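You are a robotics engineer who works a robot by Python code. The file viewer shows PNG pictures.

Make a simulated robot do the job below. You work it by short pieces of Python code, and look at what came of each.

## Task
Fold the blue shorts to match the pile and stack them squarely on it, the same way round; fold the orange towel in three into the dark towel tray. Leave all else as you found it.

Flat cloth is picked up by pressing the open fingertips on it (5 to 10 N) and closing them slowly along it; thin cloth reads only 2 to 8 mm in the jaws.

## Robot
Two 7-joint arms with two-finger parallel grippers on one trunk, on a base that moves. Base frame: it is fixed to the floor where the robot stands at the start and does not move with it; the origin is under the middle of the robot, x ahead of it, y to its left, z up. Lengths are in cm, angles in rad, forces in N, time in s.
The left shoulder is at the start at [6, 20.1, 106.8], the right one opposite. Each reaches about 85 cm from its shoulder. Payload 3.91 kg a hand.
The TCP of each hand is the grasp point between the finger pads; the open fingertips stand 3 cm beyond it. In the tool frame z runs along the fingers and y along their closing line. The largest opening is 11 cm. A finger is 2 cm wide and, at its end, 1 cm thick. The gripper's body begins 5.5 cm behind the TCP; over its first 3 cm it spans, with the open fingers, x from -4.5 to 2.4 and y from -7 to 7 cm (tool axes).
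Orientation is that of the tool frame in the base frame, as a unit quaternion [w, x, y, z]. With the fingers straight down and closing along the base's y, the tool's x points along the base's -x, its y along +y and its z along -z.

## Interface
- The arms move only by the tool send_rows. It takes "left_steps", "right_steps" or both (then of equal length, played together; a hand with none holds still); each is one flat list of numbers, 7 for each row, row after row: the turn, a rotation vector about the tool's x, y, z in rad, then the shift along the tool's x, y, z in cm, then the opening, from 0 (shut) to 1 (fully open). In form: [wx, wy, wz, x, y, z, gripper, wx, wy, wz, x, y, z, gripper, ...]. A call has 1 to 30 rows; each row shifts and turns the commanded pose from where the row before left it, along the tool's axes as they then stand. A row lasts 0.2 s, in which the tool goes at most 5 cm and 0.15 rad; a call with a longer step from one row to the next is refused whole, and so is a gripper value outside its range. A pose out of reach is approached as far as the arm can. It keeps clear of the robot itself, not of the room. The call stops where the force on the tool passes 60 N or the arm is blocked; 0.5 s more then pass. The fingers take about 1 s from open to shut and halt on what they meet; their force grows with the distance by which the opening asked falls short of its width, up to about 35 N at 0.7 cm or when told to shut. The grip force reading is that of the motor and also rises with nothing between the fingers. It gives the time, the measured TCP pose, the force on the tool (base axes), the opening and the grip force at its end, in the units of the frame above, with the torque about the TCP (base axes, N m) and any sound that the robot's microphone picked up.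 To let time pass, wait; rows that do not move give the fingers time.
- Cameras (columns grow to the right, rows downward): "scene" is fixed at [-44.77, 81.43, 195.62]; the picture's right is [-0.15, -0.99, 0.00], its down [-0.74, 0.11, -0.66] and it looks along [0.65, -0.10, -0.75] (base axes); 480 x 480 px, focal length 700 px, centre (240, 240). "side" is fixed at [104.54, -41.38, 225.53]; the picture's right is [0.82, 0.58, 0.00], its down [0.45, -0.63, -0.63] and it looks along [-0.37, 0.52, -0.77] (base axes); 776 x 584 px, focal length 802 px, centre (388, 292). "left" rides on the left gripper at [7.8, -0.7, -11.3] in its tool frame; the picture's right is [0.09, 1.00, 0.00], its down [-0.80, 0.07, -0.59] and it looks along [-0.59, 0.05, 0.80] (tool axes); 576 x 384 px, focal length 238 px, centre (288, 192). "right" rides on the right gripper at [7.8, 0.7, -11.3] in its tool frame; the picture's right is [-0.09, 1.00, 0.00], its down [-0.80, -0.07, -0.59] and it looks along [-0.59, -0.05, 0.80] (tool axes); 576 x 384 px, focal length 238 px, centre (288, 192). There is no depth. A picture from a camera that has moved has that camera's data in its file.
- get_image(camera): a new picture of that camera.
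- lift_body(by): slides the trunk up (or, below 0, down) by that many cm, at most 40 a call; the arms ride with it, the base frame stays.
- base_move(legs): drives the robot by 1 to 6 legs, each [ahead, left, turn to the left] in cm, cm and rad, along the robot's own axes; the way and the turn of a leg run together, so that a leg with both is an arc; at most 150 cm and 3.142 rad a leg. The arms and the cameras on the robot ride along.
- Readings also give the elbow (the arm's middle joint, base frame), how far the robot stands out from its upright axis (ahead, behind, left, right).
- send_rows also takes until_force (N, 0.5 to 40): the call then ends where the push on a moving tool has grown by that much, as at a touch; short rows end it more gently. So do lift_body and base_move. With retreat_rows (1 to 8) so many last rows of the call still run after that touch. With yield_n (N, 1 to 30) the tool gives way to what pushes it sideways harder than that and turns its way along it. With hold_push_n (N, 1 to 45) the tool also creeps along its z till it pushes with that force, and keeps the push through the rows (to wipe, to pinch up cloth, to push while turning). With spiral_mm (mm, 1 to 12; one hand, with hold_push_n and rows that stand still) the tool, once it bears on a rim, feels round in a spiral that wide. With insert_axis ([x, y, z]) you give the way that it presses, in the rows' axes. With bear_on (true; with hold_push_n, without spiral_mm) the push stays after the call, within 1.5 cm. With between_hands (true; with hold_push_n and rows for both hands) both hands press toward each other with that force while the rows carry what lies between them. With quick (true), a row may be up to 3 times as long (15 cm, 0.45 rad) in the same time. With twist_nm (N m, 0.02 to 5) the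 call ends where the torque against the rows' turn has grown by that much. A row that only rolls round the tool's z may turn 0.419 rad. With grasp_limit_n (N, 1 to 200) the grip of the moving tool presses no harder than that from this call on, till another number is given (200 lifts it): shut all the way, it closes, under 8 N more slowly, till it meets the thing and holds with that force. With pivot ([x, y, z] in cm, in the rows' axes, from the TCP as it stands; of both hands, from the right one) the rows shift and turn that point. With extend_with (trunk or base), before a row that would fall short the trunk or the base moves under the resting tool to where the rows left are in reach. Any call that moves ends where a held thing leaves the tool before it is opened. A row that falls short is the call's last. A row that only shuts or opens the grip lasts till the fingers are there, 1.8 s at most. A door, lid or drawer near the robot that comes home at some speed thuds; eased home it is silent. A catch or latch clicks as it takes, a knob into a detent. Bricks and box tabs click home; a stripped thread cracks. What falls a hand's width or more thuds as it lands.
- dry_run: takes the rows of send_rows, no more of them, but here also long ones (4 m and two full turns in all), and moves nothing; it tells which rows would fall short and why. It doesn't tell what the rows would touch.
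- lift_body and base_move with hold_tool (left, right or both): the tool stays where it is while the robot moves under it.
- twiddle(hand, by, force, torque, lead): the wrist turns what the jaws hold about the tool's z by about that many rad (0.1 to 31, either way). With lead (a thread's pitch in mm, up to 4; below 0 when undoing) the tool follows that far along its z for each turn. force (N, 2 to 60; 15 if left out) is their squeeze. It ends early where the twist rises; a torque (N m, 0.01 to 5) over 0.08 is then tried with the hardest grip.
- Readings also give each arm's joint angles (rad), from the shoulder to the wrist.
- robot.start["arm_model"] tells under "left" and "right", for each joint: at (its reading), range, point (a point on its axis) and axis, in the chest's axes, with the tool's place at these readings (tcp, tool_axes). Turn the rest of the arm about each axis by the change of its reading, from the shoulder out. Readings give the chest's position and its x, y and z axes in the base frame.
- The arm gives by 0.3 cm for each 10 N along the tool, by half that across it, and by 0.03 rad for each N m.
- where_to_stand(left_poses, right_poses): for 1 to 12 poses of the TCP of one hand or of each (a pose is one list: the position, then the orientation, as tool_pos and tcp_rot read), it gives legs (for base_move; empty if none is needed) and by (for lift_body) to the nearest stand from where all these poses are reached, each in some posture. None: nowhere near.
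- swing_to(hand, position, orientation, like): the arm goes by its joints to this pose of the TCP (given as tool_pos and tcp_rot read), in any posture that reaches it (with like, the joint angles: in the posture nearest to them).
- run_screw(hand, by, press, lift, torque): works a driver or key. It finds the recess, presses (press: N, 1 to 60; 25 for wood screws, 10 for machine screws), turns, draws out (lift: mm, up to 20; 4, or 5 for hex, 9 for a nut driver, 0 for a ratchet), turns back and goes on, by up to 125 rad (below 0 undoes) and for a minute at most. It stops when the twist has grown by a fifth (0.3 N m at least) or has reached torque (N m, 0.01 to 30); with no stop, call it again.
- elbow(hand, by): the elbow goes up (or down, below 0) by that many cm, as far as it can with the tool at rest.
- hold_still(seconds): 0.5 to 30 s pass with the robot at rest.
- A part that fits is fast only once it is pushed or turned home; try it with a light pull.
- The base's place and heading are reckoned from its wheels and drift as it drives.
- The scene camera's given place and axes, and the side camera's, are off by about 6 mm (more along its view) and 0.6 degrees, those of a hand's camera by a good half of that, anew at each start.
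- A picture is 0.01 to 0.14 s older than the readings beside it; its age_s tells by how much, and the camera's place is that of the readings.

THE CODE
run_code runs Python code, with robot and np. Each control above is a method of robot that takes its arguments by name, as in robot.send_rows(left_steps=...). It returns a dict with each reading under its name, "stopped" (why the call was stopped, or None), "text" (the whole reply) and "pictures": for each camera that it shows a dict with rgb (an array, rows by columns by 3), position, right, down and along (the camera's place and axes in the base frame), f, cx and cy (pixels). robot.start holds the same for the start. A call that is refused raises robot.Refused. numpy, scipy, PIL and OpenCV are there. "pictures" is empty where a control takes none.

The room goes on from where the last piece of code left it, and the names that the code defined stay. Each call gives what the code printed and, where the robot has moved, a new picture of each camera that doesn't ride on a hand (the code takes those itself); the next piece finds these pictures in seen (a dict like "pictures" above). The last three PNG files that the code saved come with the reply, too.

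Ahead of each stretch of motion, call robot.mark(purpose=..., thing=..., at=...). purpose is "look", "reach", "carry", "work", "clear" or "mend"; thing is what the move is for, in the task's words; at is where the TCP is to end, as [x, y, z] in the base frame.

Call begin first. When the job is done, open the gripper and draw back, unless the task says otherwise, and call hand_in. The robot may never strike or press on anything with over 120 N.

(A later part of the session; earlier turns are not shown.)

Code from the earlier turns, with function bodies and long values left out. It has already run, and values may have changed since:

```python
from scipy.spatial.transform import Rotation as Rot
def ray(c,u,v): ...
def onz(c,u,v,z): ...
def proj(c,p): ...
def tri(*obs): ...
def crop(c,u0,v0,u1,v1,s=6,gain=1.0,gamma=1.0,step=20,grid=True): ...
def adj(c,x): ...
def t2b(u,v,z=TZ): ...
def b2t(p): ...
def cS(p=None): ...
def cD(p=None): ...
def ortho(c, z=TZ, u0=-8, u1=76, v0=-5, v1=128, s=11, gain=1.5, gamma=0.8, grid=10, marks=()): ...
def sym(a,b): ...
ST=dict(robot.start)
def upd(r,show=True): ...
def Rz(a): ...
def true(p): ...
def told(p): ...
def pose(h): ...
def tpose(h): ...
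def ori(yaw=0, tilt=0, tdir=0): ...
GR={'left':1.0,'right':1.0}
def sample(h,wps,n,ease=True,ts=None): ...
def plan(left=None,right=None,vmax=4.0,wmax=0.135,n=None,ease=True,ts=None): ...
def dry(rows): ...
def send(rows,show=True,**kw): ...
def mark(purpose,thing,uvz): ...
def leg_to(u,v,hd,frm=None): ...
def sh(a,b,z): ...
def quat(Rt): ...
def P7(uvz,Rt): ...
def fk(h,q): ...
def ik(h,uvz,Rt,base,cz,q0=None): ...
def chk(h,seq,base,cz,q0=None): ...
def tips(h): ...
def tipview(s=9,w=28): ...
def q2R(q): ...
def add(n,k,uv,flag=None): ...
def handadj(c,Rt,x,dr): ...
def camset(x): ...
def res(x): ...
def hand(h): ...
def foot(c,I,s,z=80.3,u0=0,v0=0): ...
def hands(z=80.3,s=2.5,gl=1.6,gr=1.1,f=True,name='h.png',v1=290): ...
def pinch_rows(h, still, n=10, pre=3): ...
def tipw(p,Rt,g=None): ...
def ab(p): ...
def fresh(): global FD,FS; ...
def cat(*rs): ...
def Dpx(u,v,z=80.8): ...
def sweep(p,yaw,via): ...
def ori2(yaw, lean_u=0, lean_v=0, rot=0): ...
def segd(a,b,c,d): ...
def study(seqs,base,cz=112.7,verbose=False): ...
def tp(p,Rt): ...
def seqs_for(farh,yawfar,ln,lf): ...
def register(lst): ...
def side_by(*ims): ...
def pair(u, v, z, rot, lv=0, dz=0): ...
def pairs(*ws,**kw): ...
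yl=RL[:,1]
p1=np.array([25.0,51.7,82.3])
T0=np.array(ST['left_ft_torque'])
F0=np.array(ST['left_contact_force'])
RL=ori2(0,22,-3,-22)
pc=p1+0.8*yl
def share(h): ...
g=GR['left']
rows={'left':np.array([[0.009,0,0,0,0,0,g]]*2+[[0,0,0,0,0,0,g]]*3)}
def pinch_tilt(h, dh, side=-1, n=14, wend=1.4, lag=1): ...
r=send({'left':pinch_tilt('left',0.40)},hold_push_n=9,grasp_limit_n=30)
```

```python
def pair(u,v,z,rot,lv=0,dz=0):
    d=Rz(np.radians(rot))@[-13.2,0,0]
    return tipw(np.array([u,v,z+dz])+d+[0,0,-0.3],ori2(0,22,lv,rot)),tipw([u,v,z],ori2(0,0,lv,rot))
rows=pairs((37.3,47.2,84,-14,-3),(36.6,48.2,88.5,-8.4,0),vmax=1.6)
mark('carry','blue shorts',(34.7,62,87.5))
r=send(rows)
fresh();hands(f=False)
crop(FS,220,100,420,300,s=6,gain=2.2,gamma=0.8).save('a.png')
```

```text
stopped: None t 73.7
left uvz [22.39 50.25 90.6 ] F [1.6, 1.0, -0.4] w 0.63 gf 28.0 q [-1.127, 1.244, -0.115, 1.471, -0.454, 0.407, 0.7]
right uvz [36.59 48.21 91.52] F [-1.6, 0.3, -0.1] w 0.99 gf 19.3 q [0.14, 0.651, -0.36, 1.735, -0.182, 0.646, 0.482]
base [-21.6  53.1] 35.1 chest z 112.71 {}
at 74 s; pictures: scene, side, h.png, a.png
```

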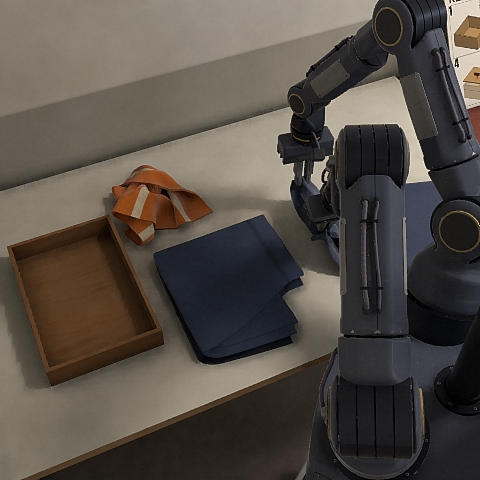

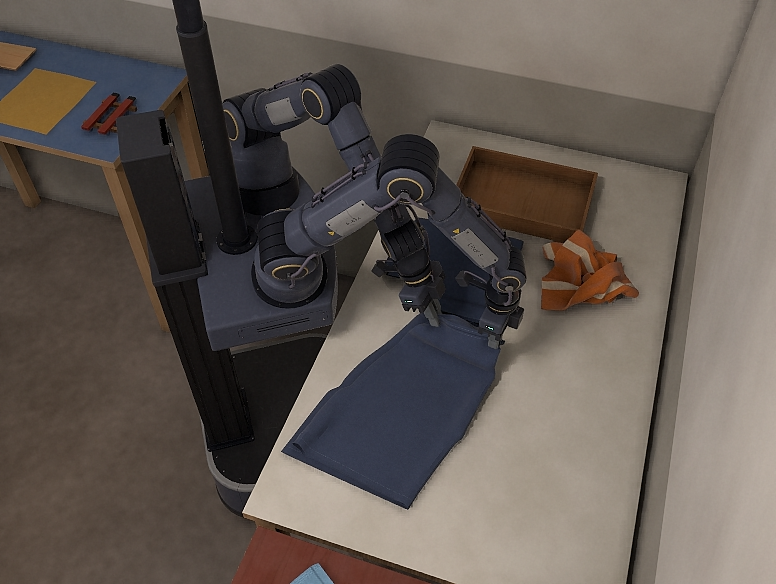

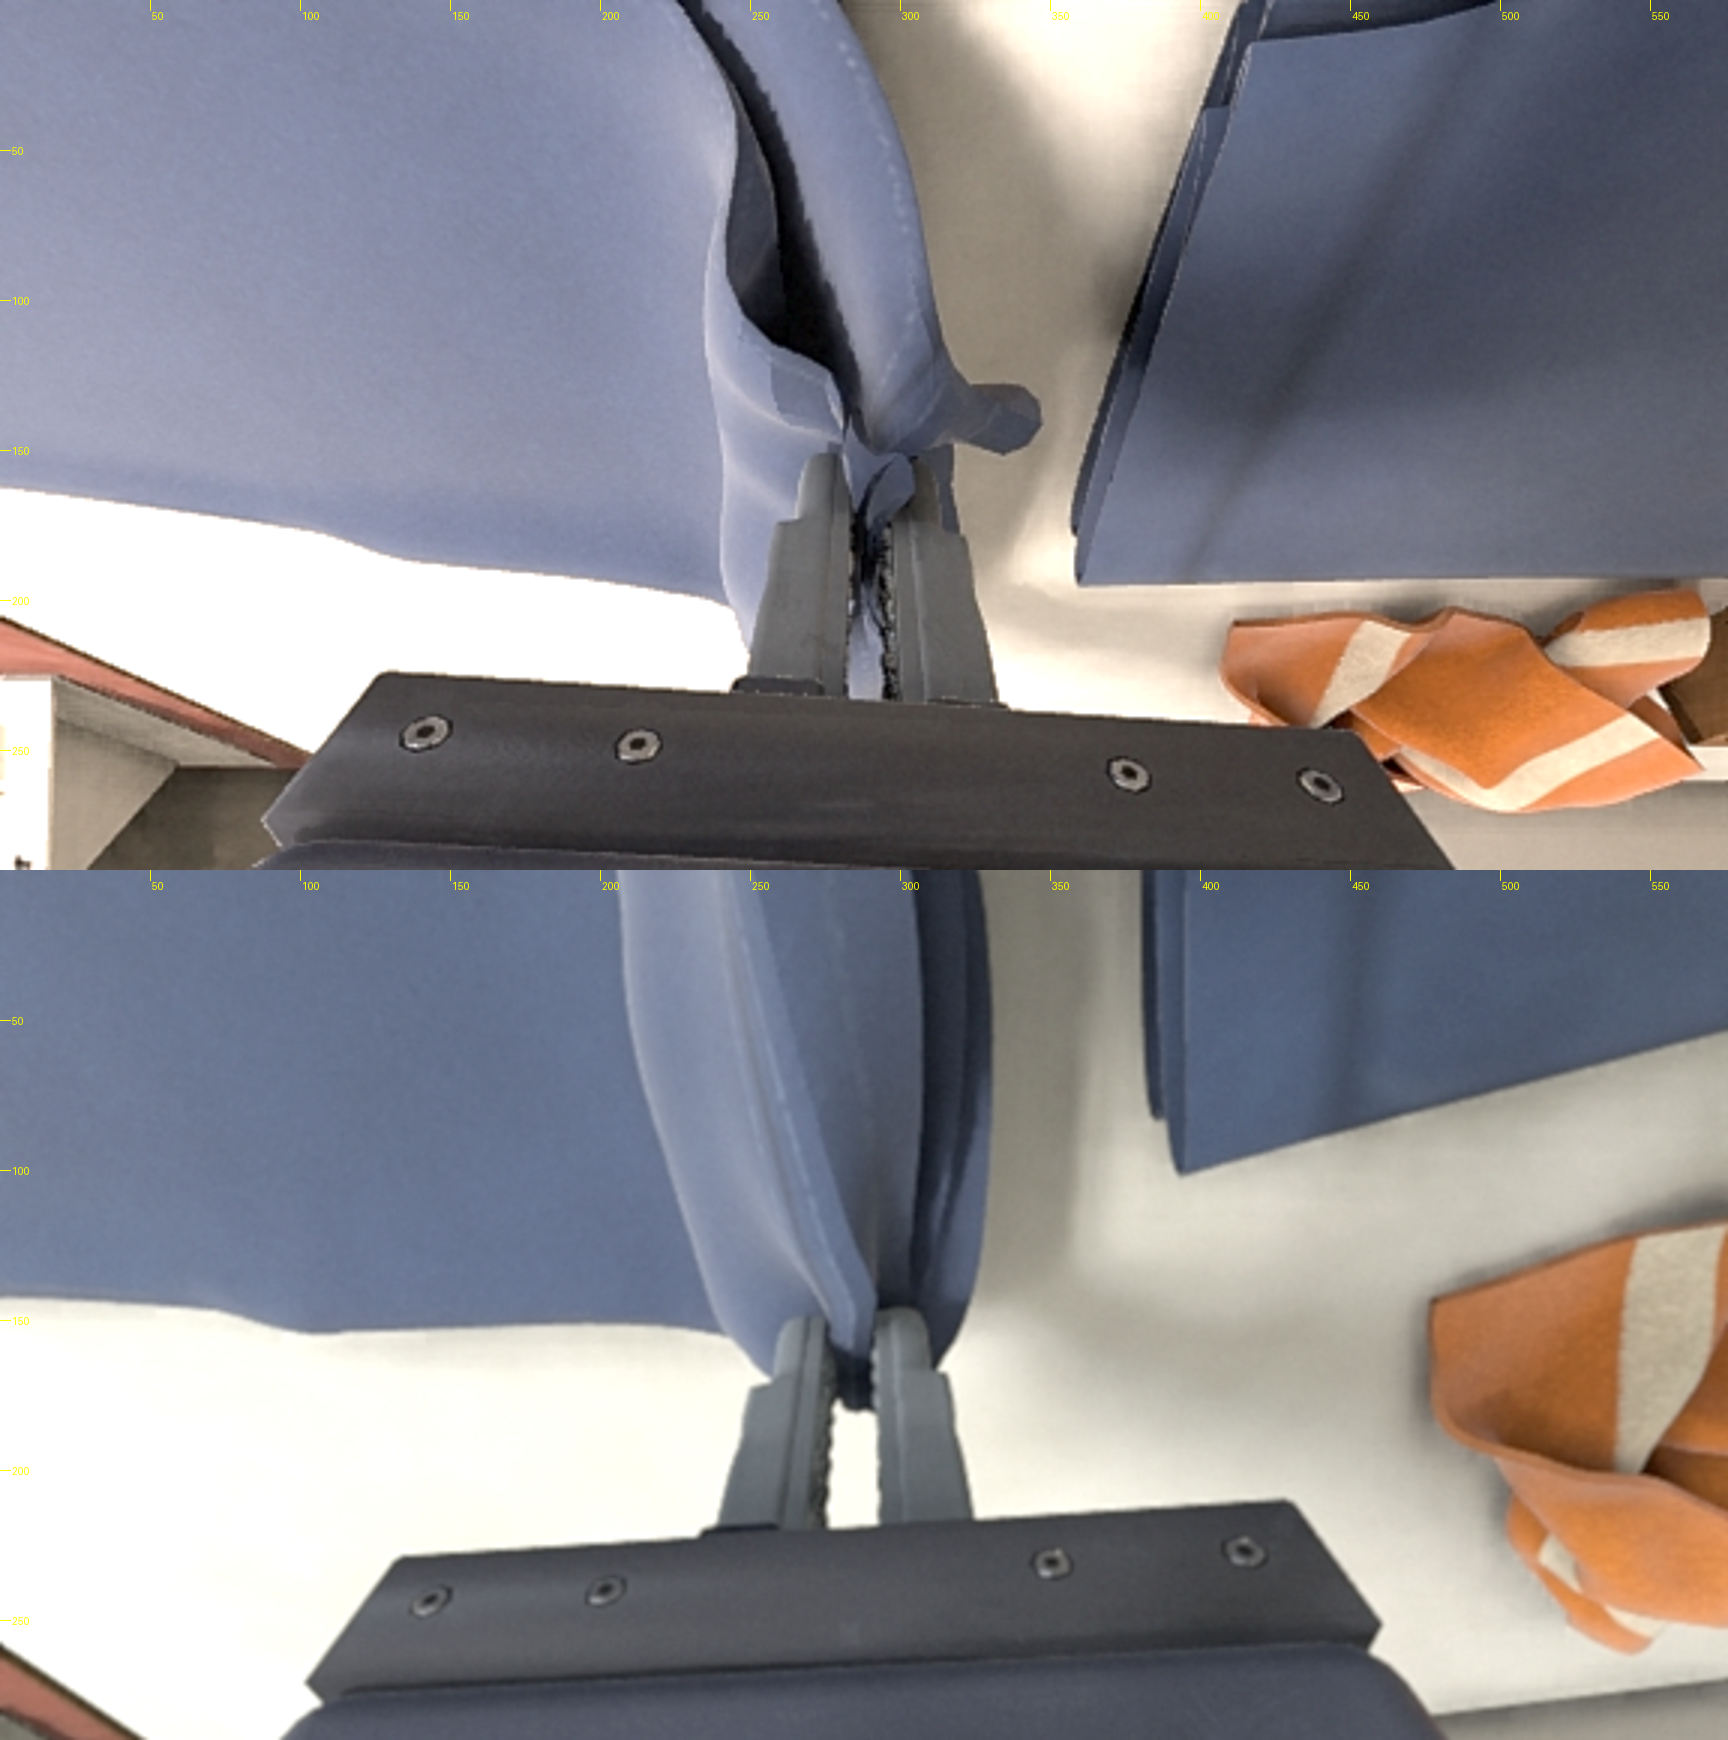

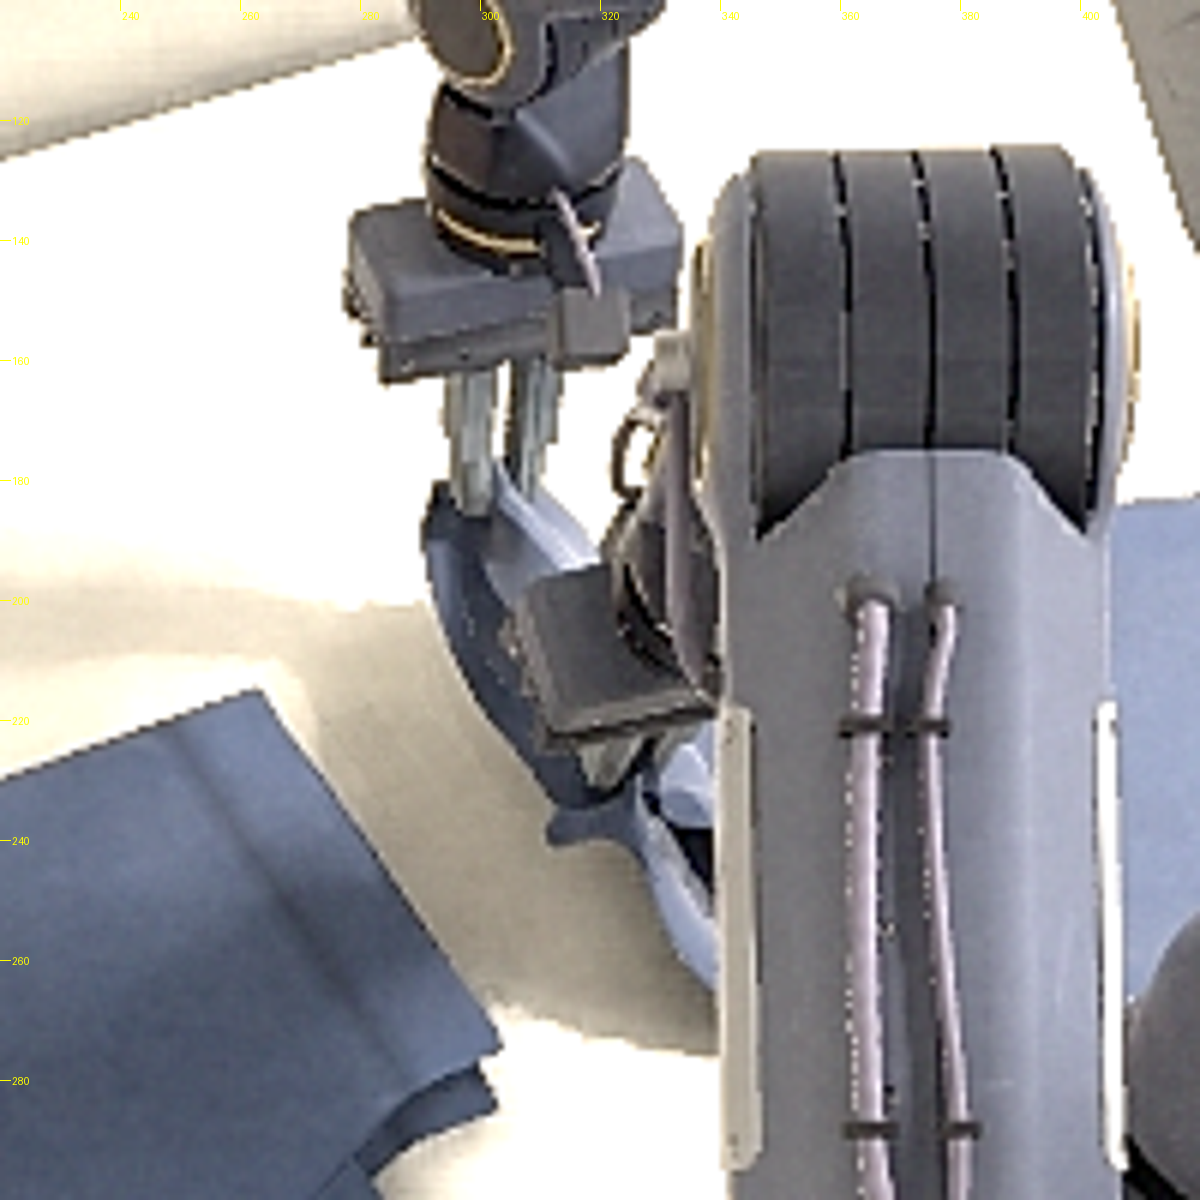

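```python
rows=pairs((36,50.5,99,-5,0),(35.2,58,108.5,-1.5,4),(34.8,69,111.5,1,10),vmax=2.6)
dry(rows)
mark('carry','blue shorts',(34.8,84,115))
r=send(rows)
fresh();hands(f=False)
ortho(FD,80.5,u0=-4,u1=50,v0=20,v1=100,s=16,gain=2.4,grid=5).save('a.png')
```

```text
18 rows; every row is in reach
stopped: None t 77.8
left uvz [ 20.49  68.34 113.81] F [1.4, 0.7, -1.1] w 0.63 gf 27.9 q [-1.011, 0.654, -0.176, 1.562, -0.478, 0.911, 0.471]
right uvz [ 34.83  68.45 114.49] F [-1.4, 0.1, 0.5] w 0.95 gf 18.6 q [-0.241, 0.522, -0.208, 1.307, -0.113, 1.239, 0.67]
base [-21.6  53.1] 35.1 chest z 112.71 {}
at 78 s; pictures: scene, side, h.png, a.png
```

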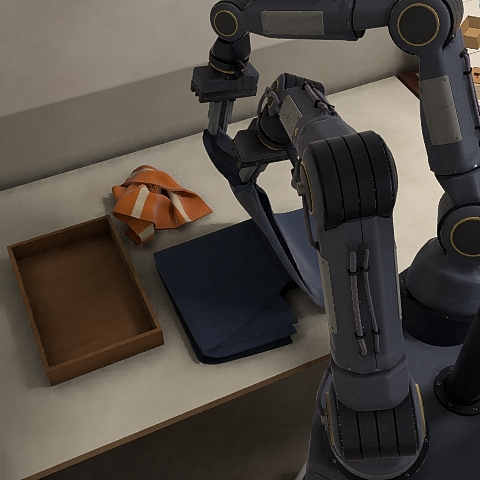

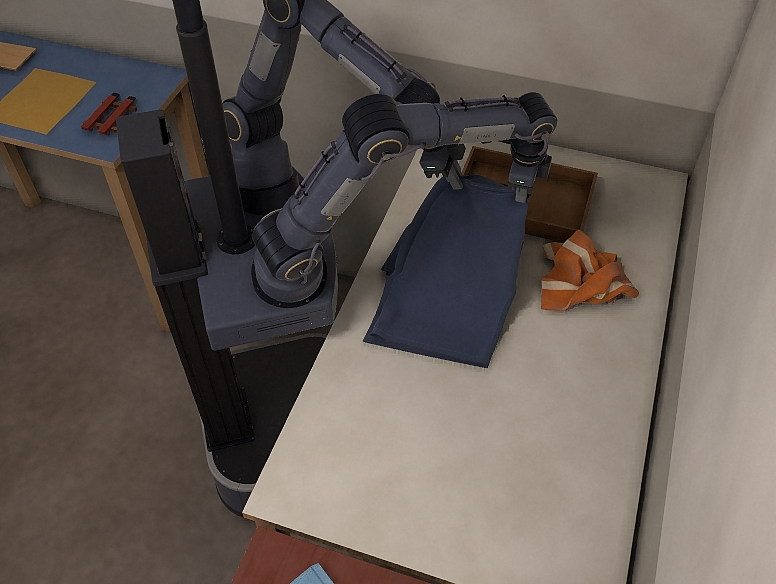

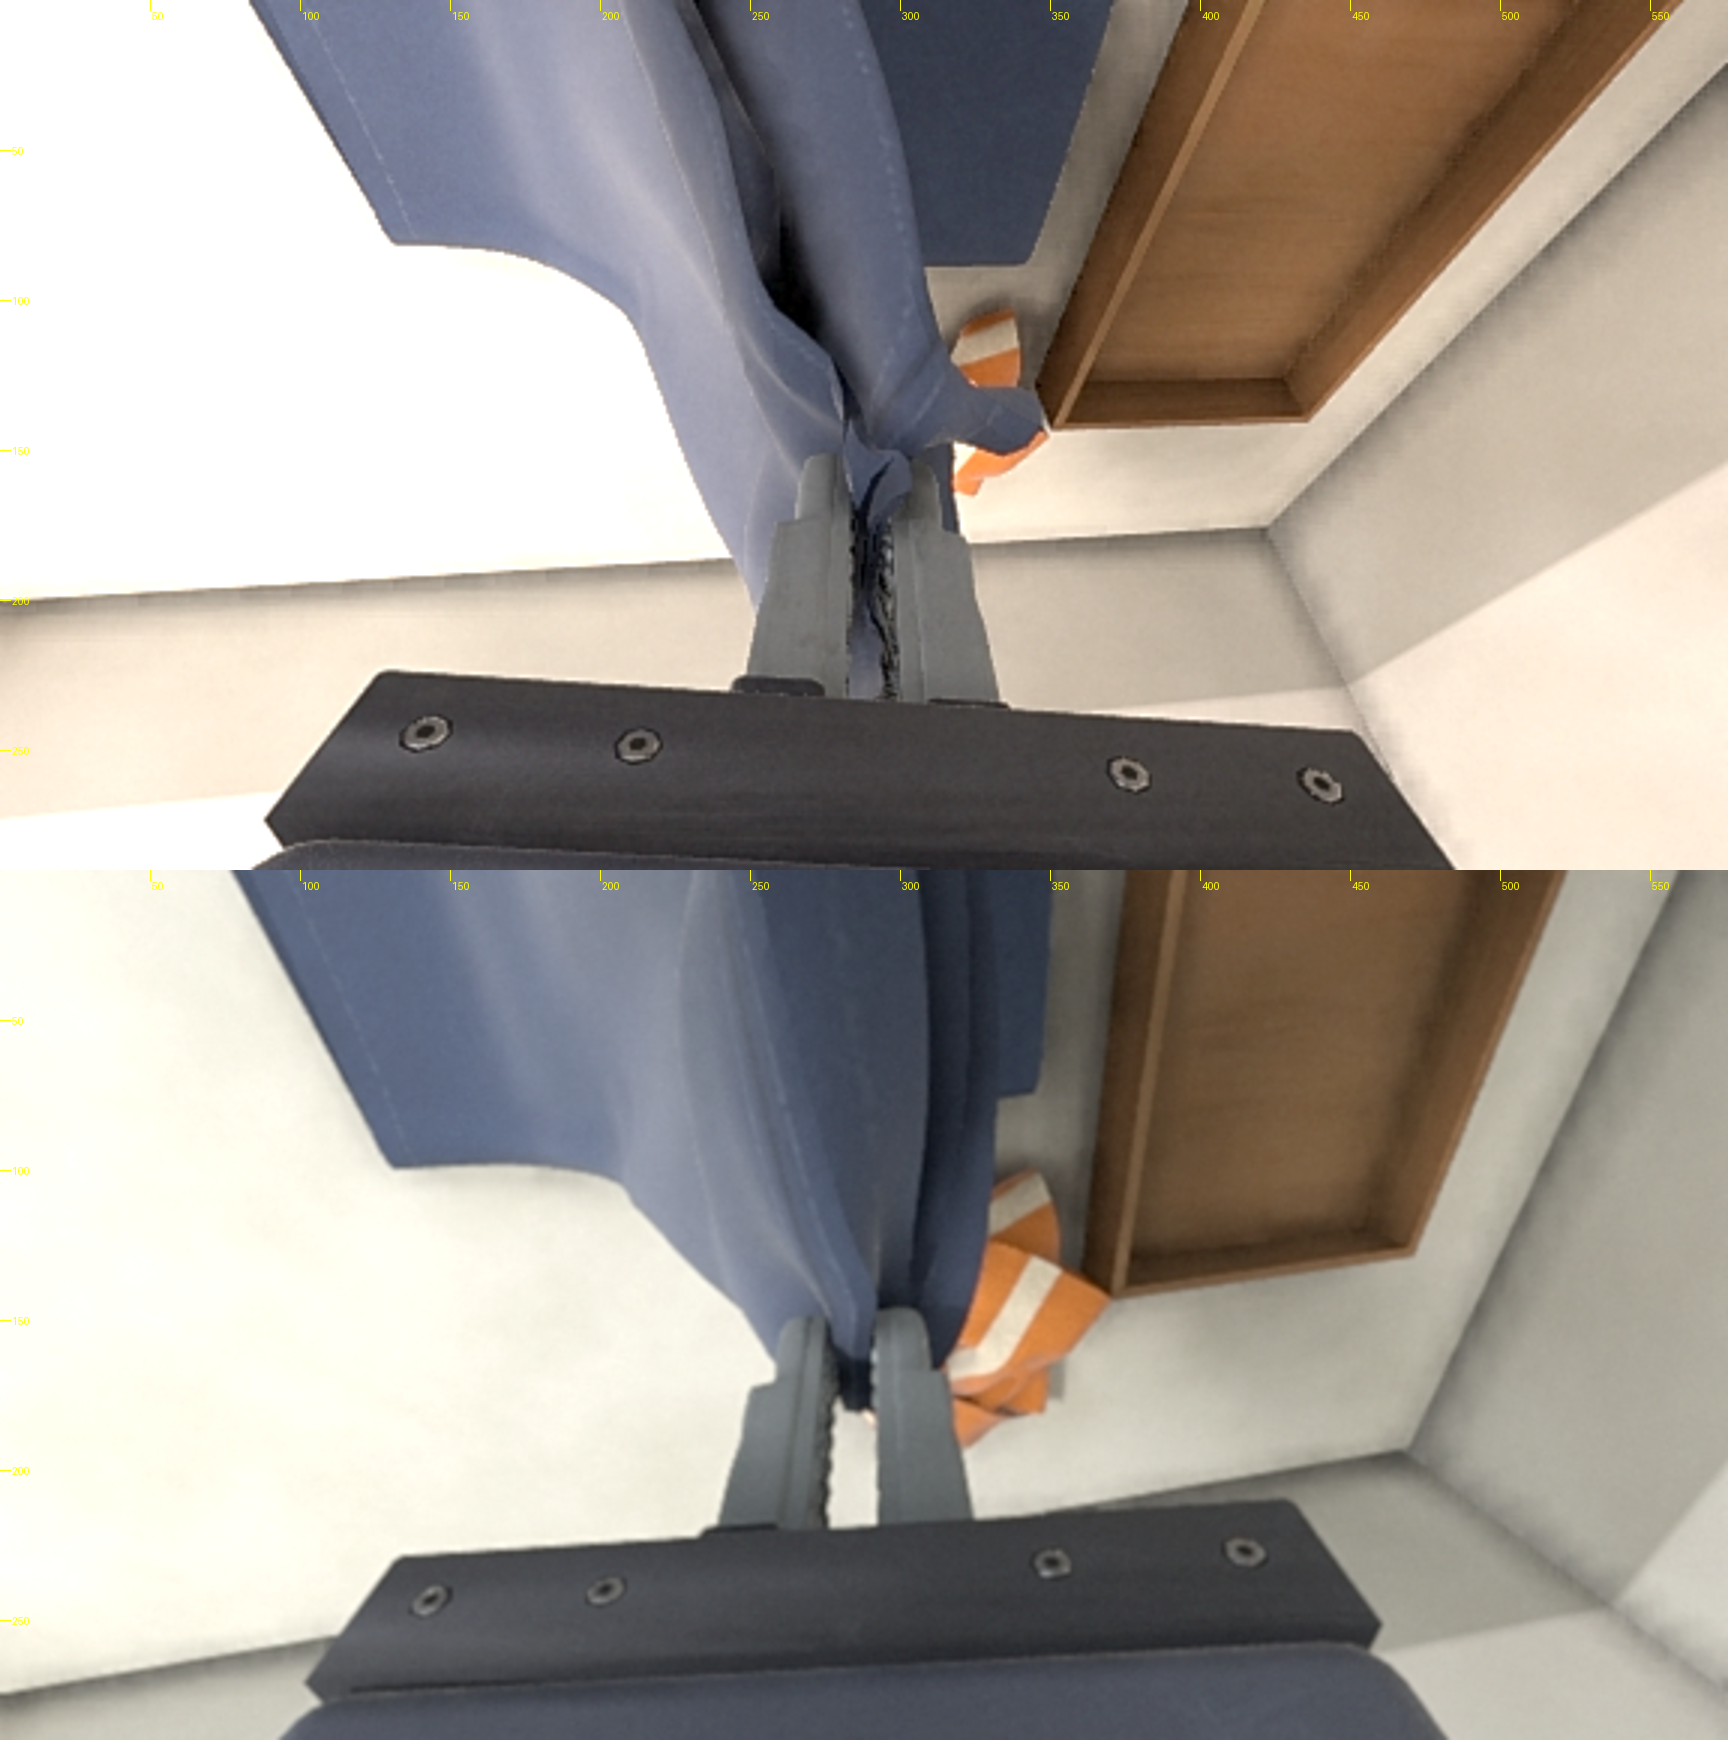

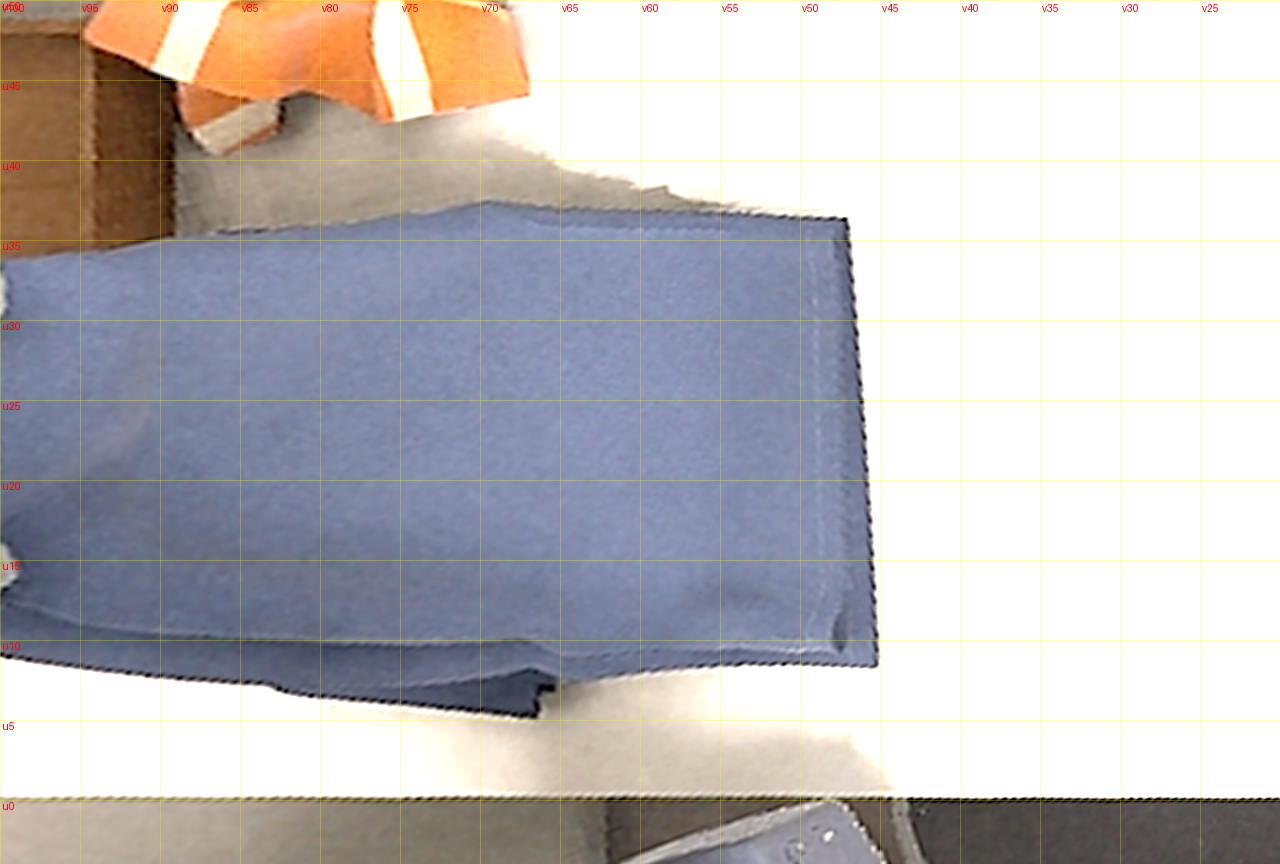

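```python
rows=pairs((30.8,72,112.3,0,12),(29.8,83,113.6,0,16),vmax=1.8)
dry(rows)
r=send(rows)
fresh();hands(f=False)
PILE=[(36.83,57.8),(35.62,84.3),(8.46,84.07),(5.68,65.36),(7.67,64.16),(17.64,57.67)]
ortho(FD,82.6,u0=-4,u1=50,v0=40,v1=100,s=20,gain=2.4,grid=5,marks=PILE).save('a.png')
```

```text
11 rows; every row is in reach
stopped: None t 82.1
left uvz [ 15.43  82.26 116.01] F [1.8, 0.7, -1.2] w 0.63 gf 27.8 q [-0.852, 0.408, -0.255, 1.742, -0.581, 0.874, 0.227]
right uvz [ 29.8   82.18 116.5 ] F [-1.5, 0.2, -0.7] w 0.95 gf 18.6 q [-0.417, 0.696, -0.15, 1.108, -0.068, 1.225, 0.911]
base [-21.6  53.1] 35.1 chest z 112.71 {}
at 82 s; pictures: scene, side, h.png, a.png
```

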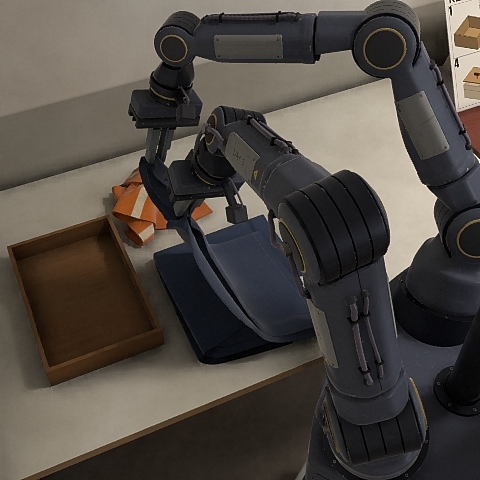

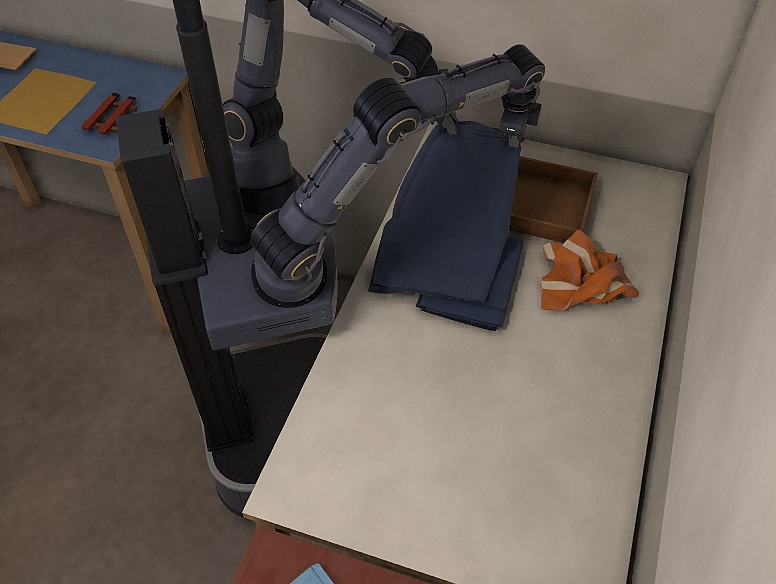

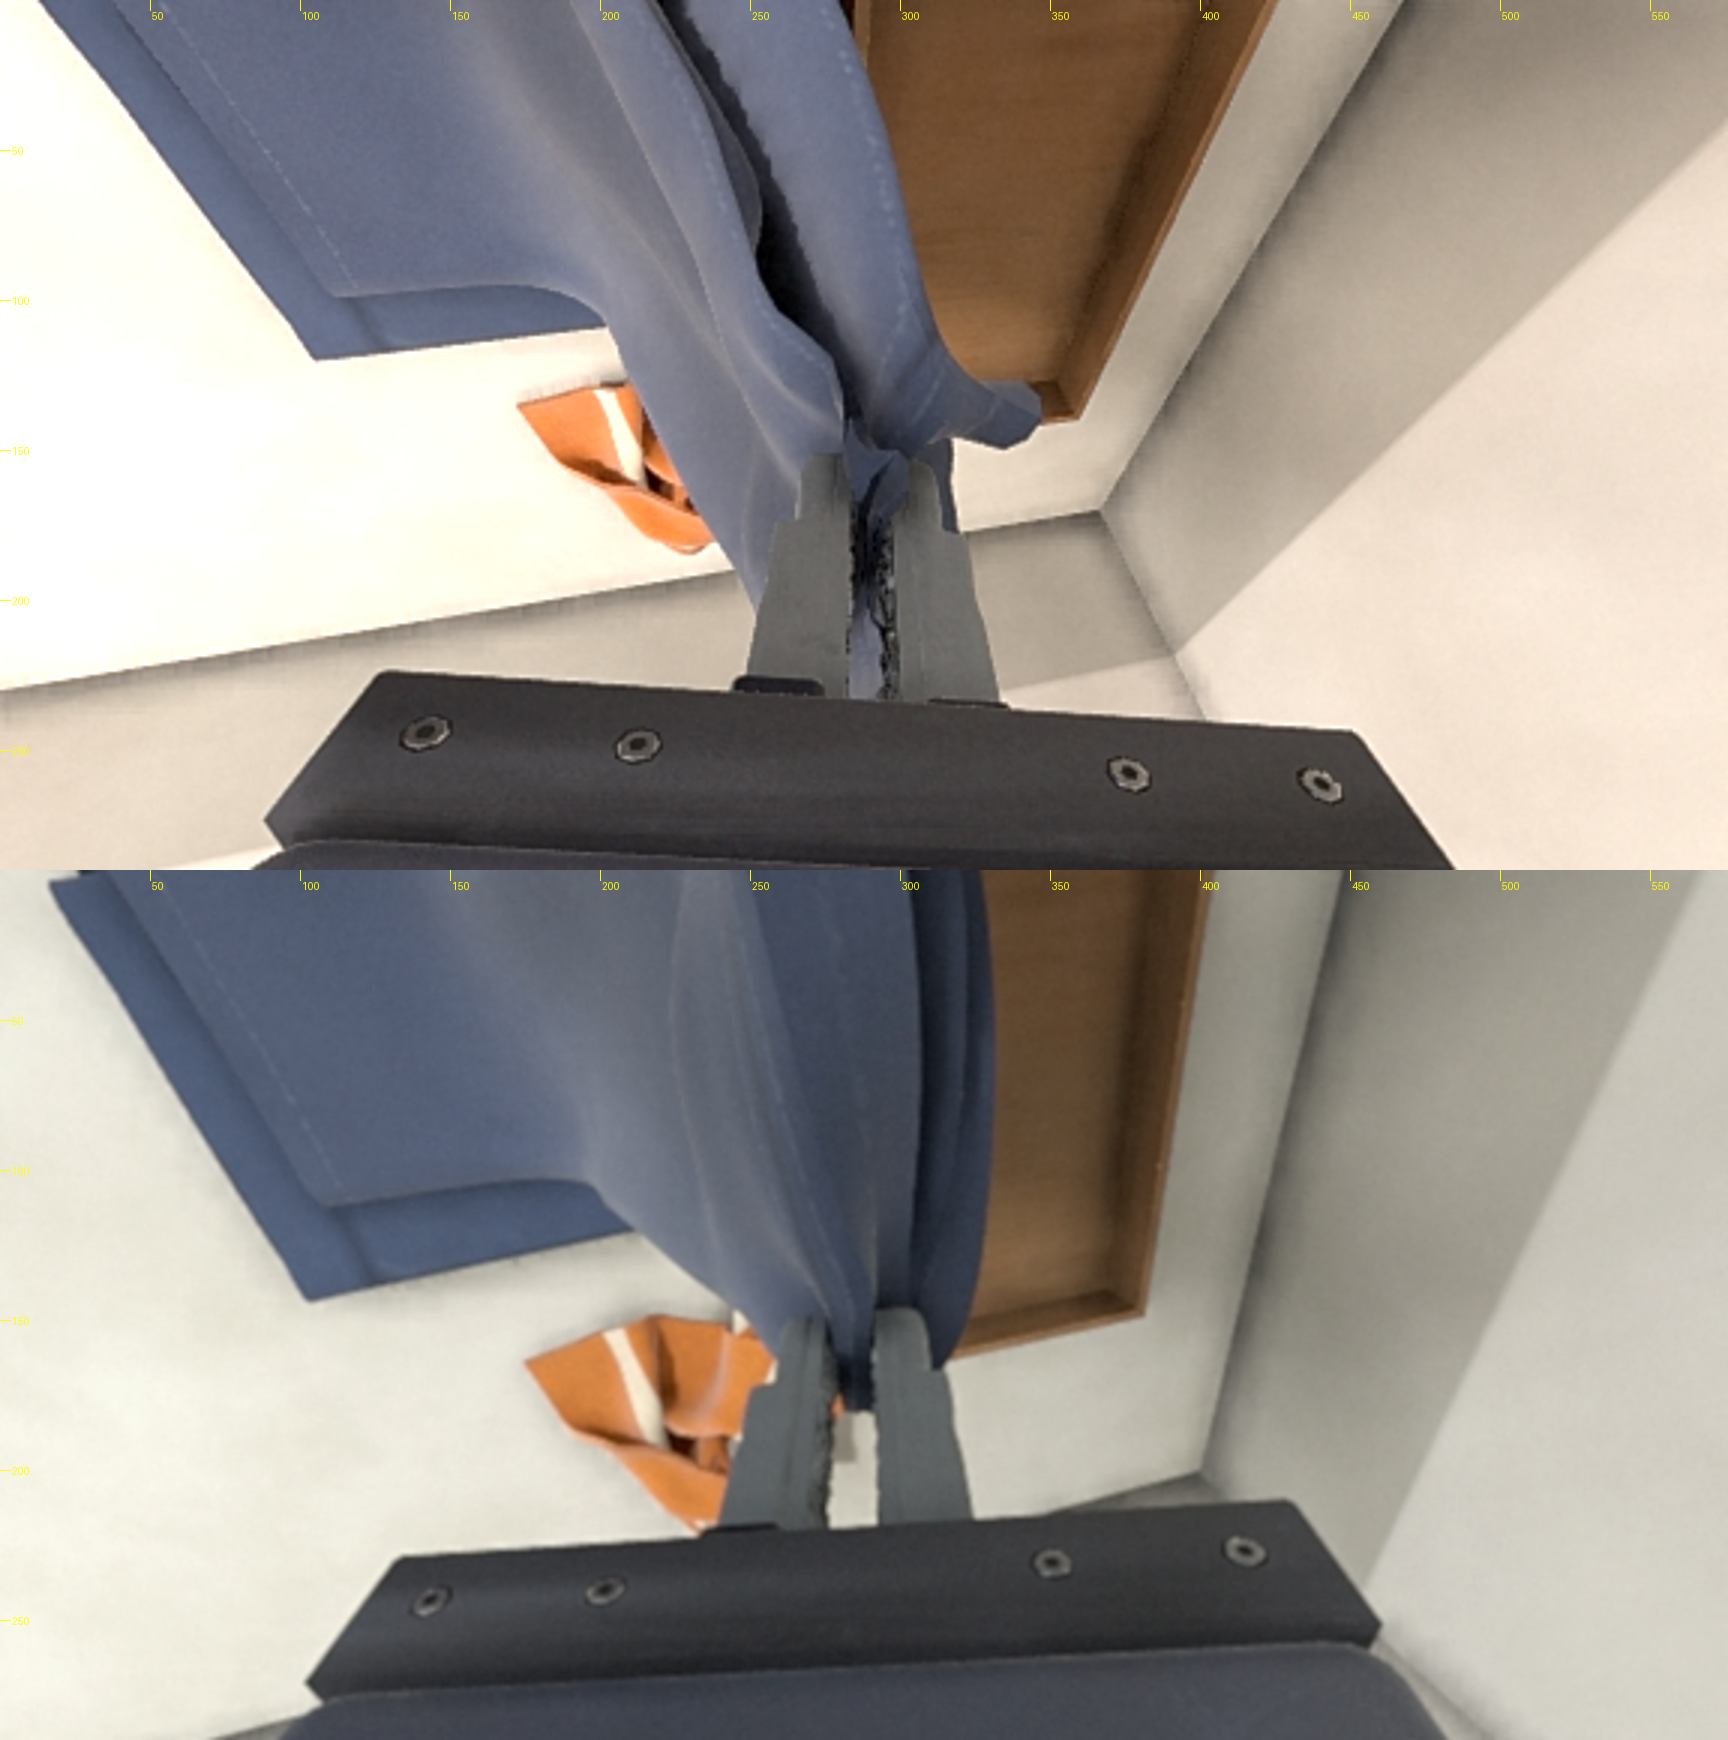

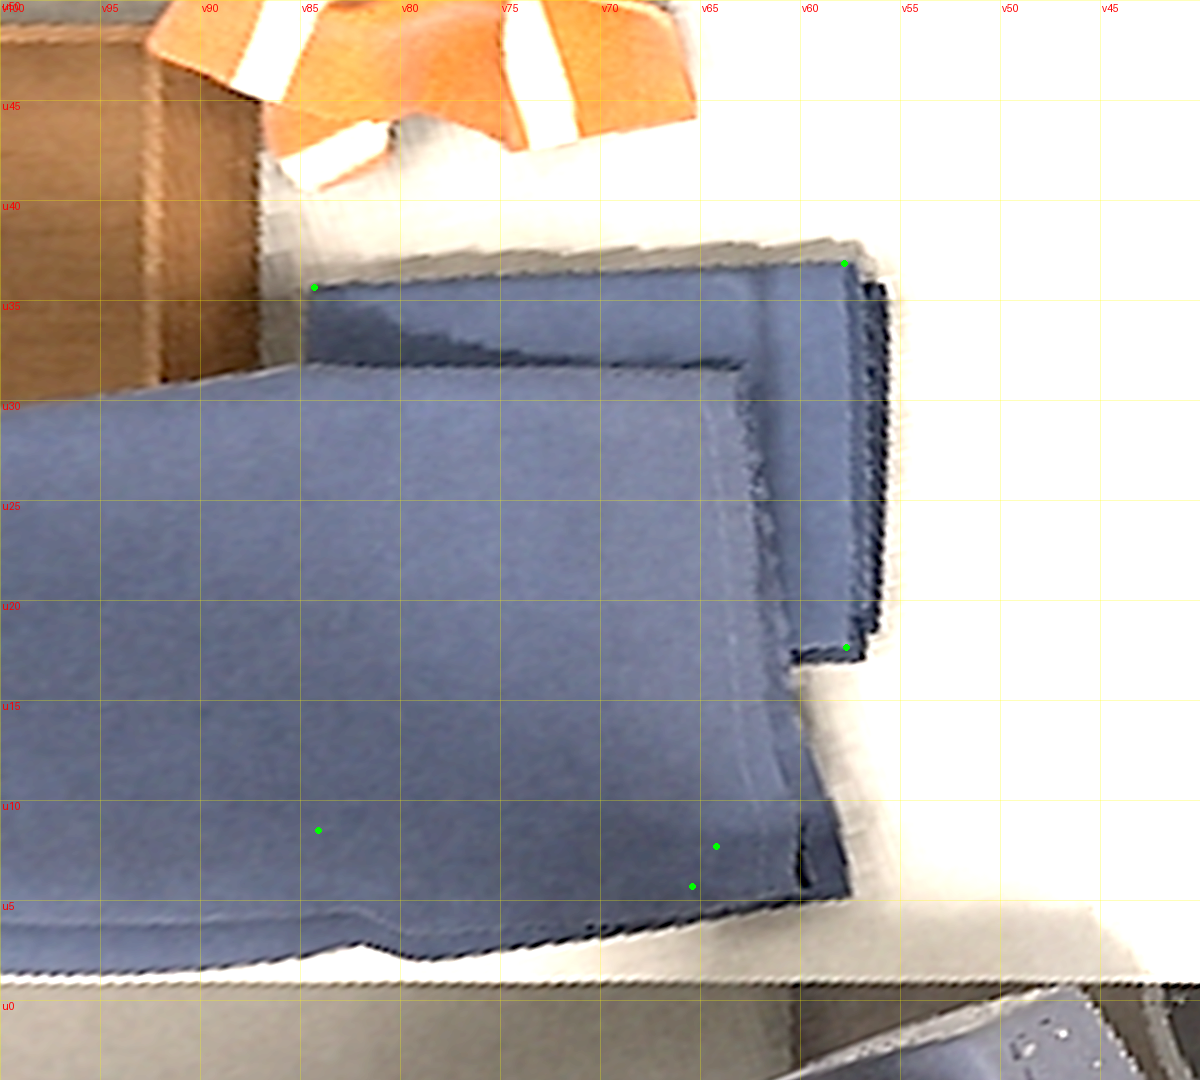

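```python
rows=pairs((35.0,84.2,113.4,-4,18,0.6),(35.6,85.2,113.4,-5,18,0.7),vmax=1.2)
dry(rows)
r=send(rows)
fresh()
ortho(FD,82.8,u0=-4,u1=50,v0=40,v1=100,s=20,gain=2.4,grid=5,marks=PILE).save('a.png')
```

```text
8 rows; every row is in reach
stopped: None t 84.3
left uvz [ 21.41  85.59 116.5 ] F [1.5, 0.7, -1.1] w 0.63 gf 27.7 q [-0.728, 0.546, -0.216, 1.52, -0.541, 0.876, 0.021]
right uvz [ 35.55  84.25 116.29] F [-1.4, 0.0, -0.4] w 0.95 gf 19.0 q [-0.34, 0.84, -0.155, 0.85, -0.033, 1.281, 0.913]
base [-21.6  53.1] 35.1 chest z 112.71 {}
at 84 s; pictures: scene, side, a.png
```

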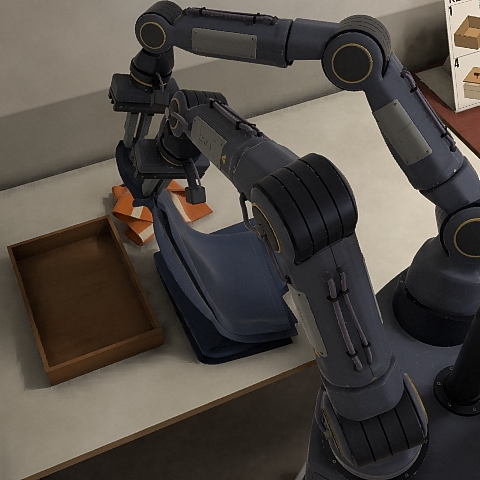

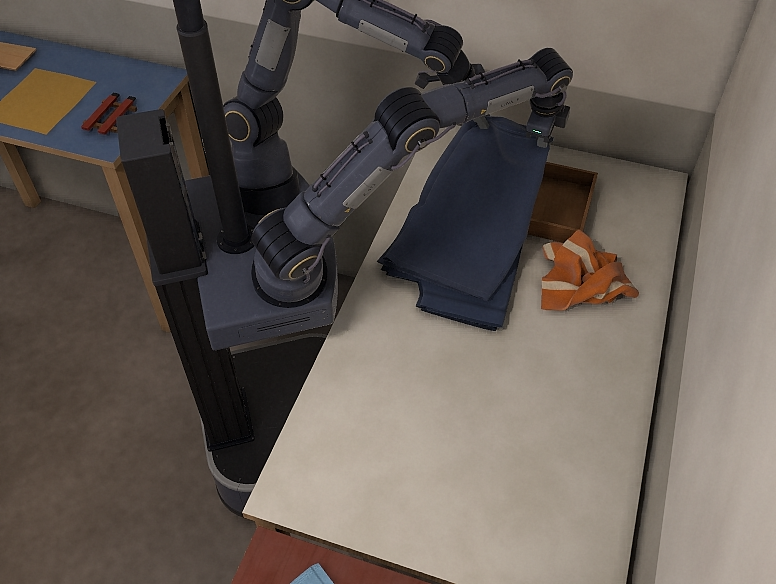

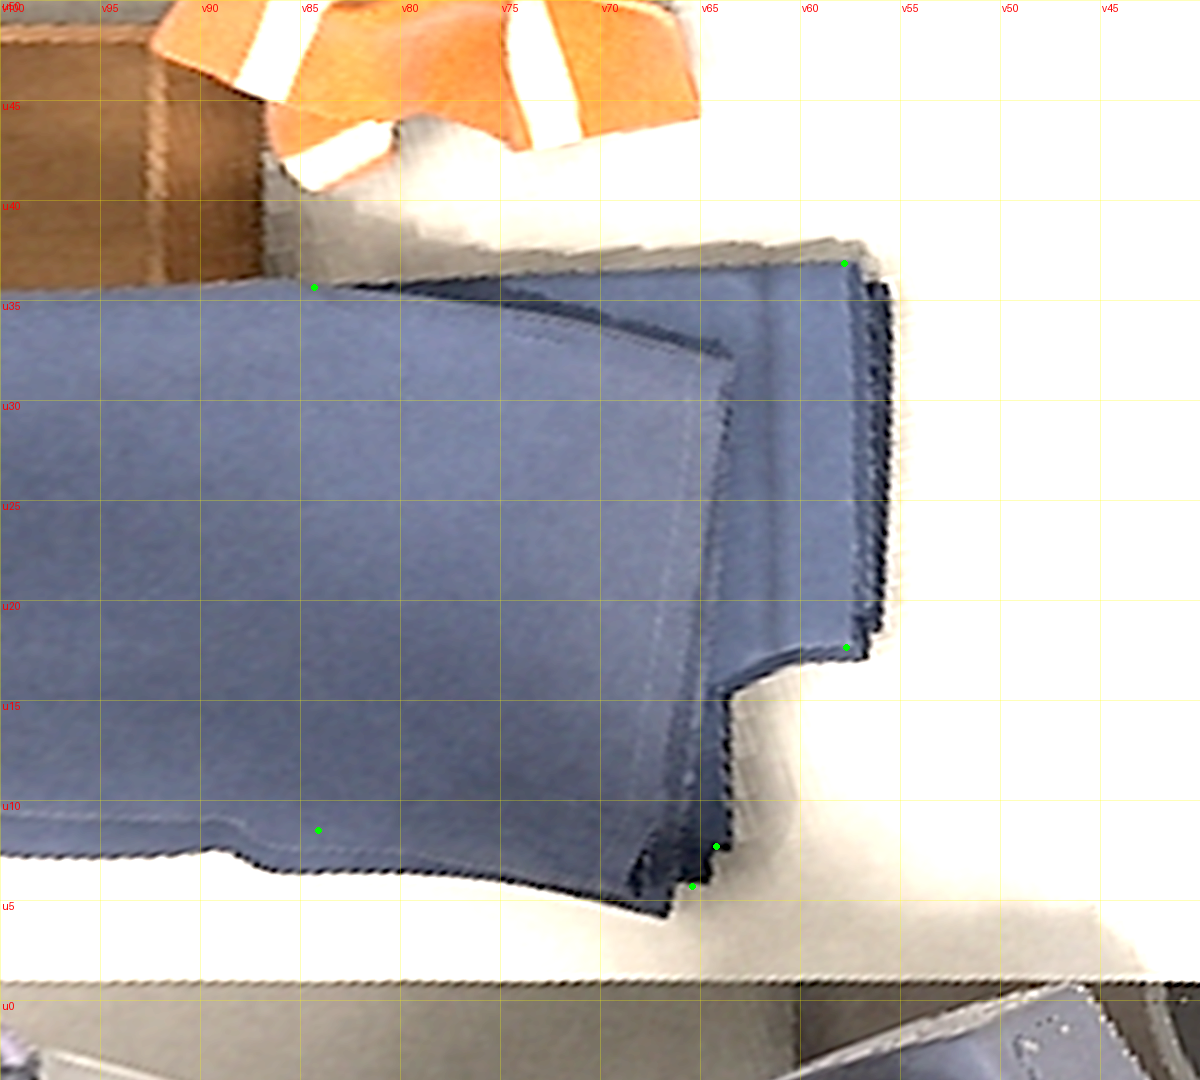

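```python
rows=pairs((33.1,85.5,113.3,-1.5,18,0.2),vmax=0.9)
r=send(rows)
fresh()
ortho(FD,82.8,u0=-4,u1=50,v0=40,v1=100,s=20,gain=2.4,grid=5,marks=PILE).save('a.png')
```

```text
stopped: None t 86.4
left uvz [ 18.66  85.05 115.82] F [2.1, 0.5, -1.1] w 0.63 gf 27.6 q [-0.773, 0.487, -0.248, 1.634, -0.578, 0.852, 0.124]
right uvz [ 33.05  84.56 116.13] F [-1.8, 0.1, -0.2] w 0.95 gf 18.9 q [-0.37, 0.806, -0.141, 0.929, -0.038, 1.258, 0.894]
base [-21.6  53.1] 35.1 chest z 112.71 {}
at 87 s; pictures: scene, side, a.png
```

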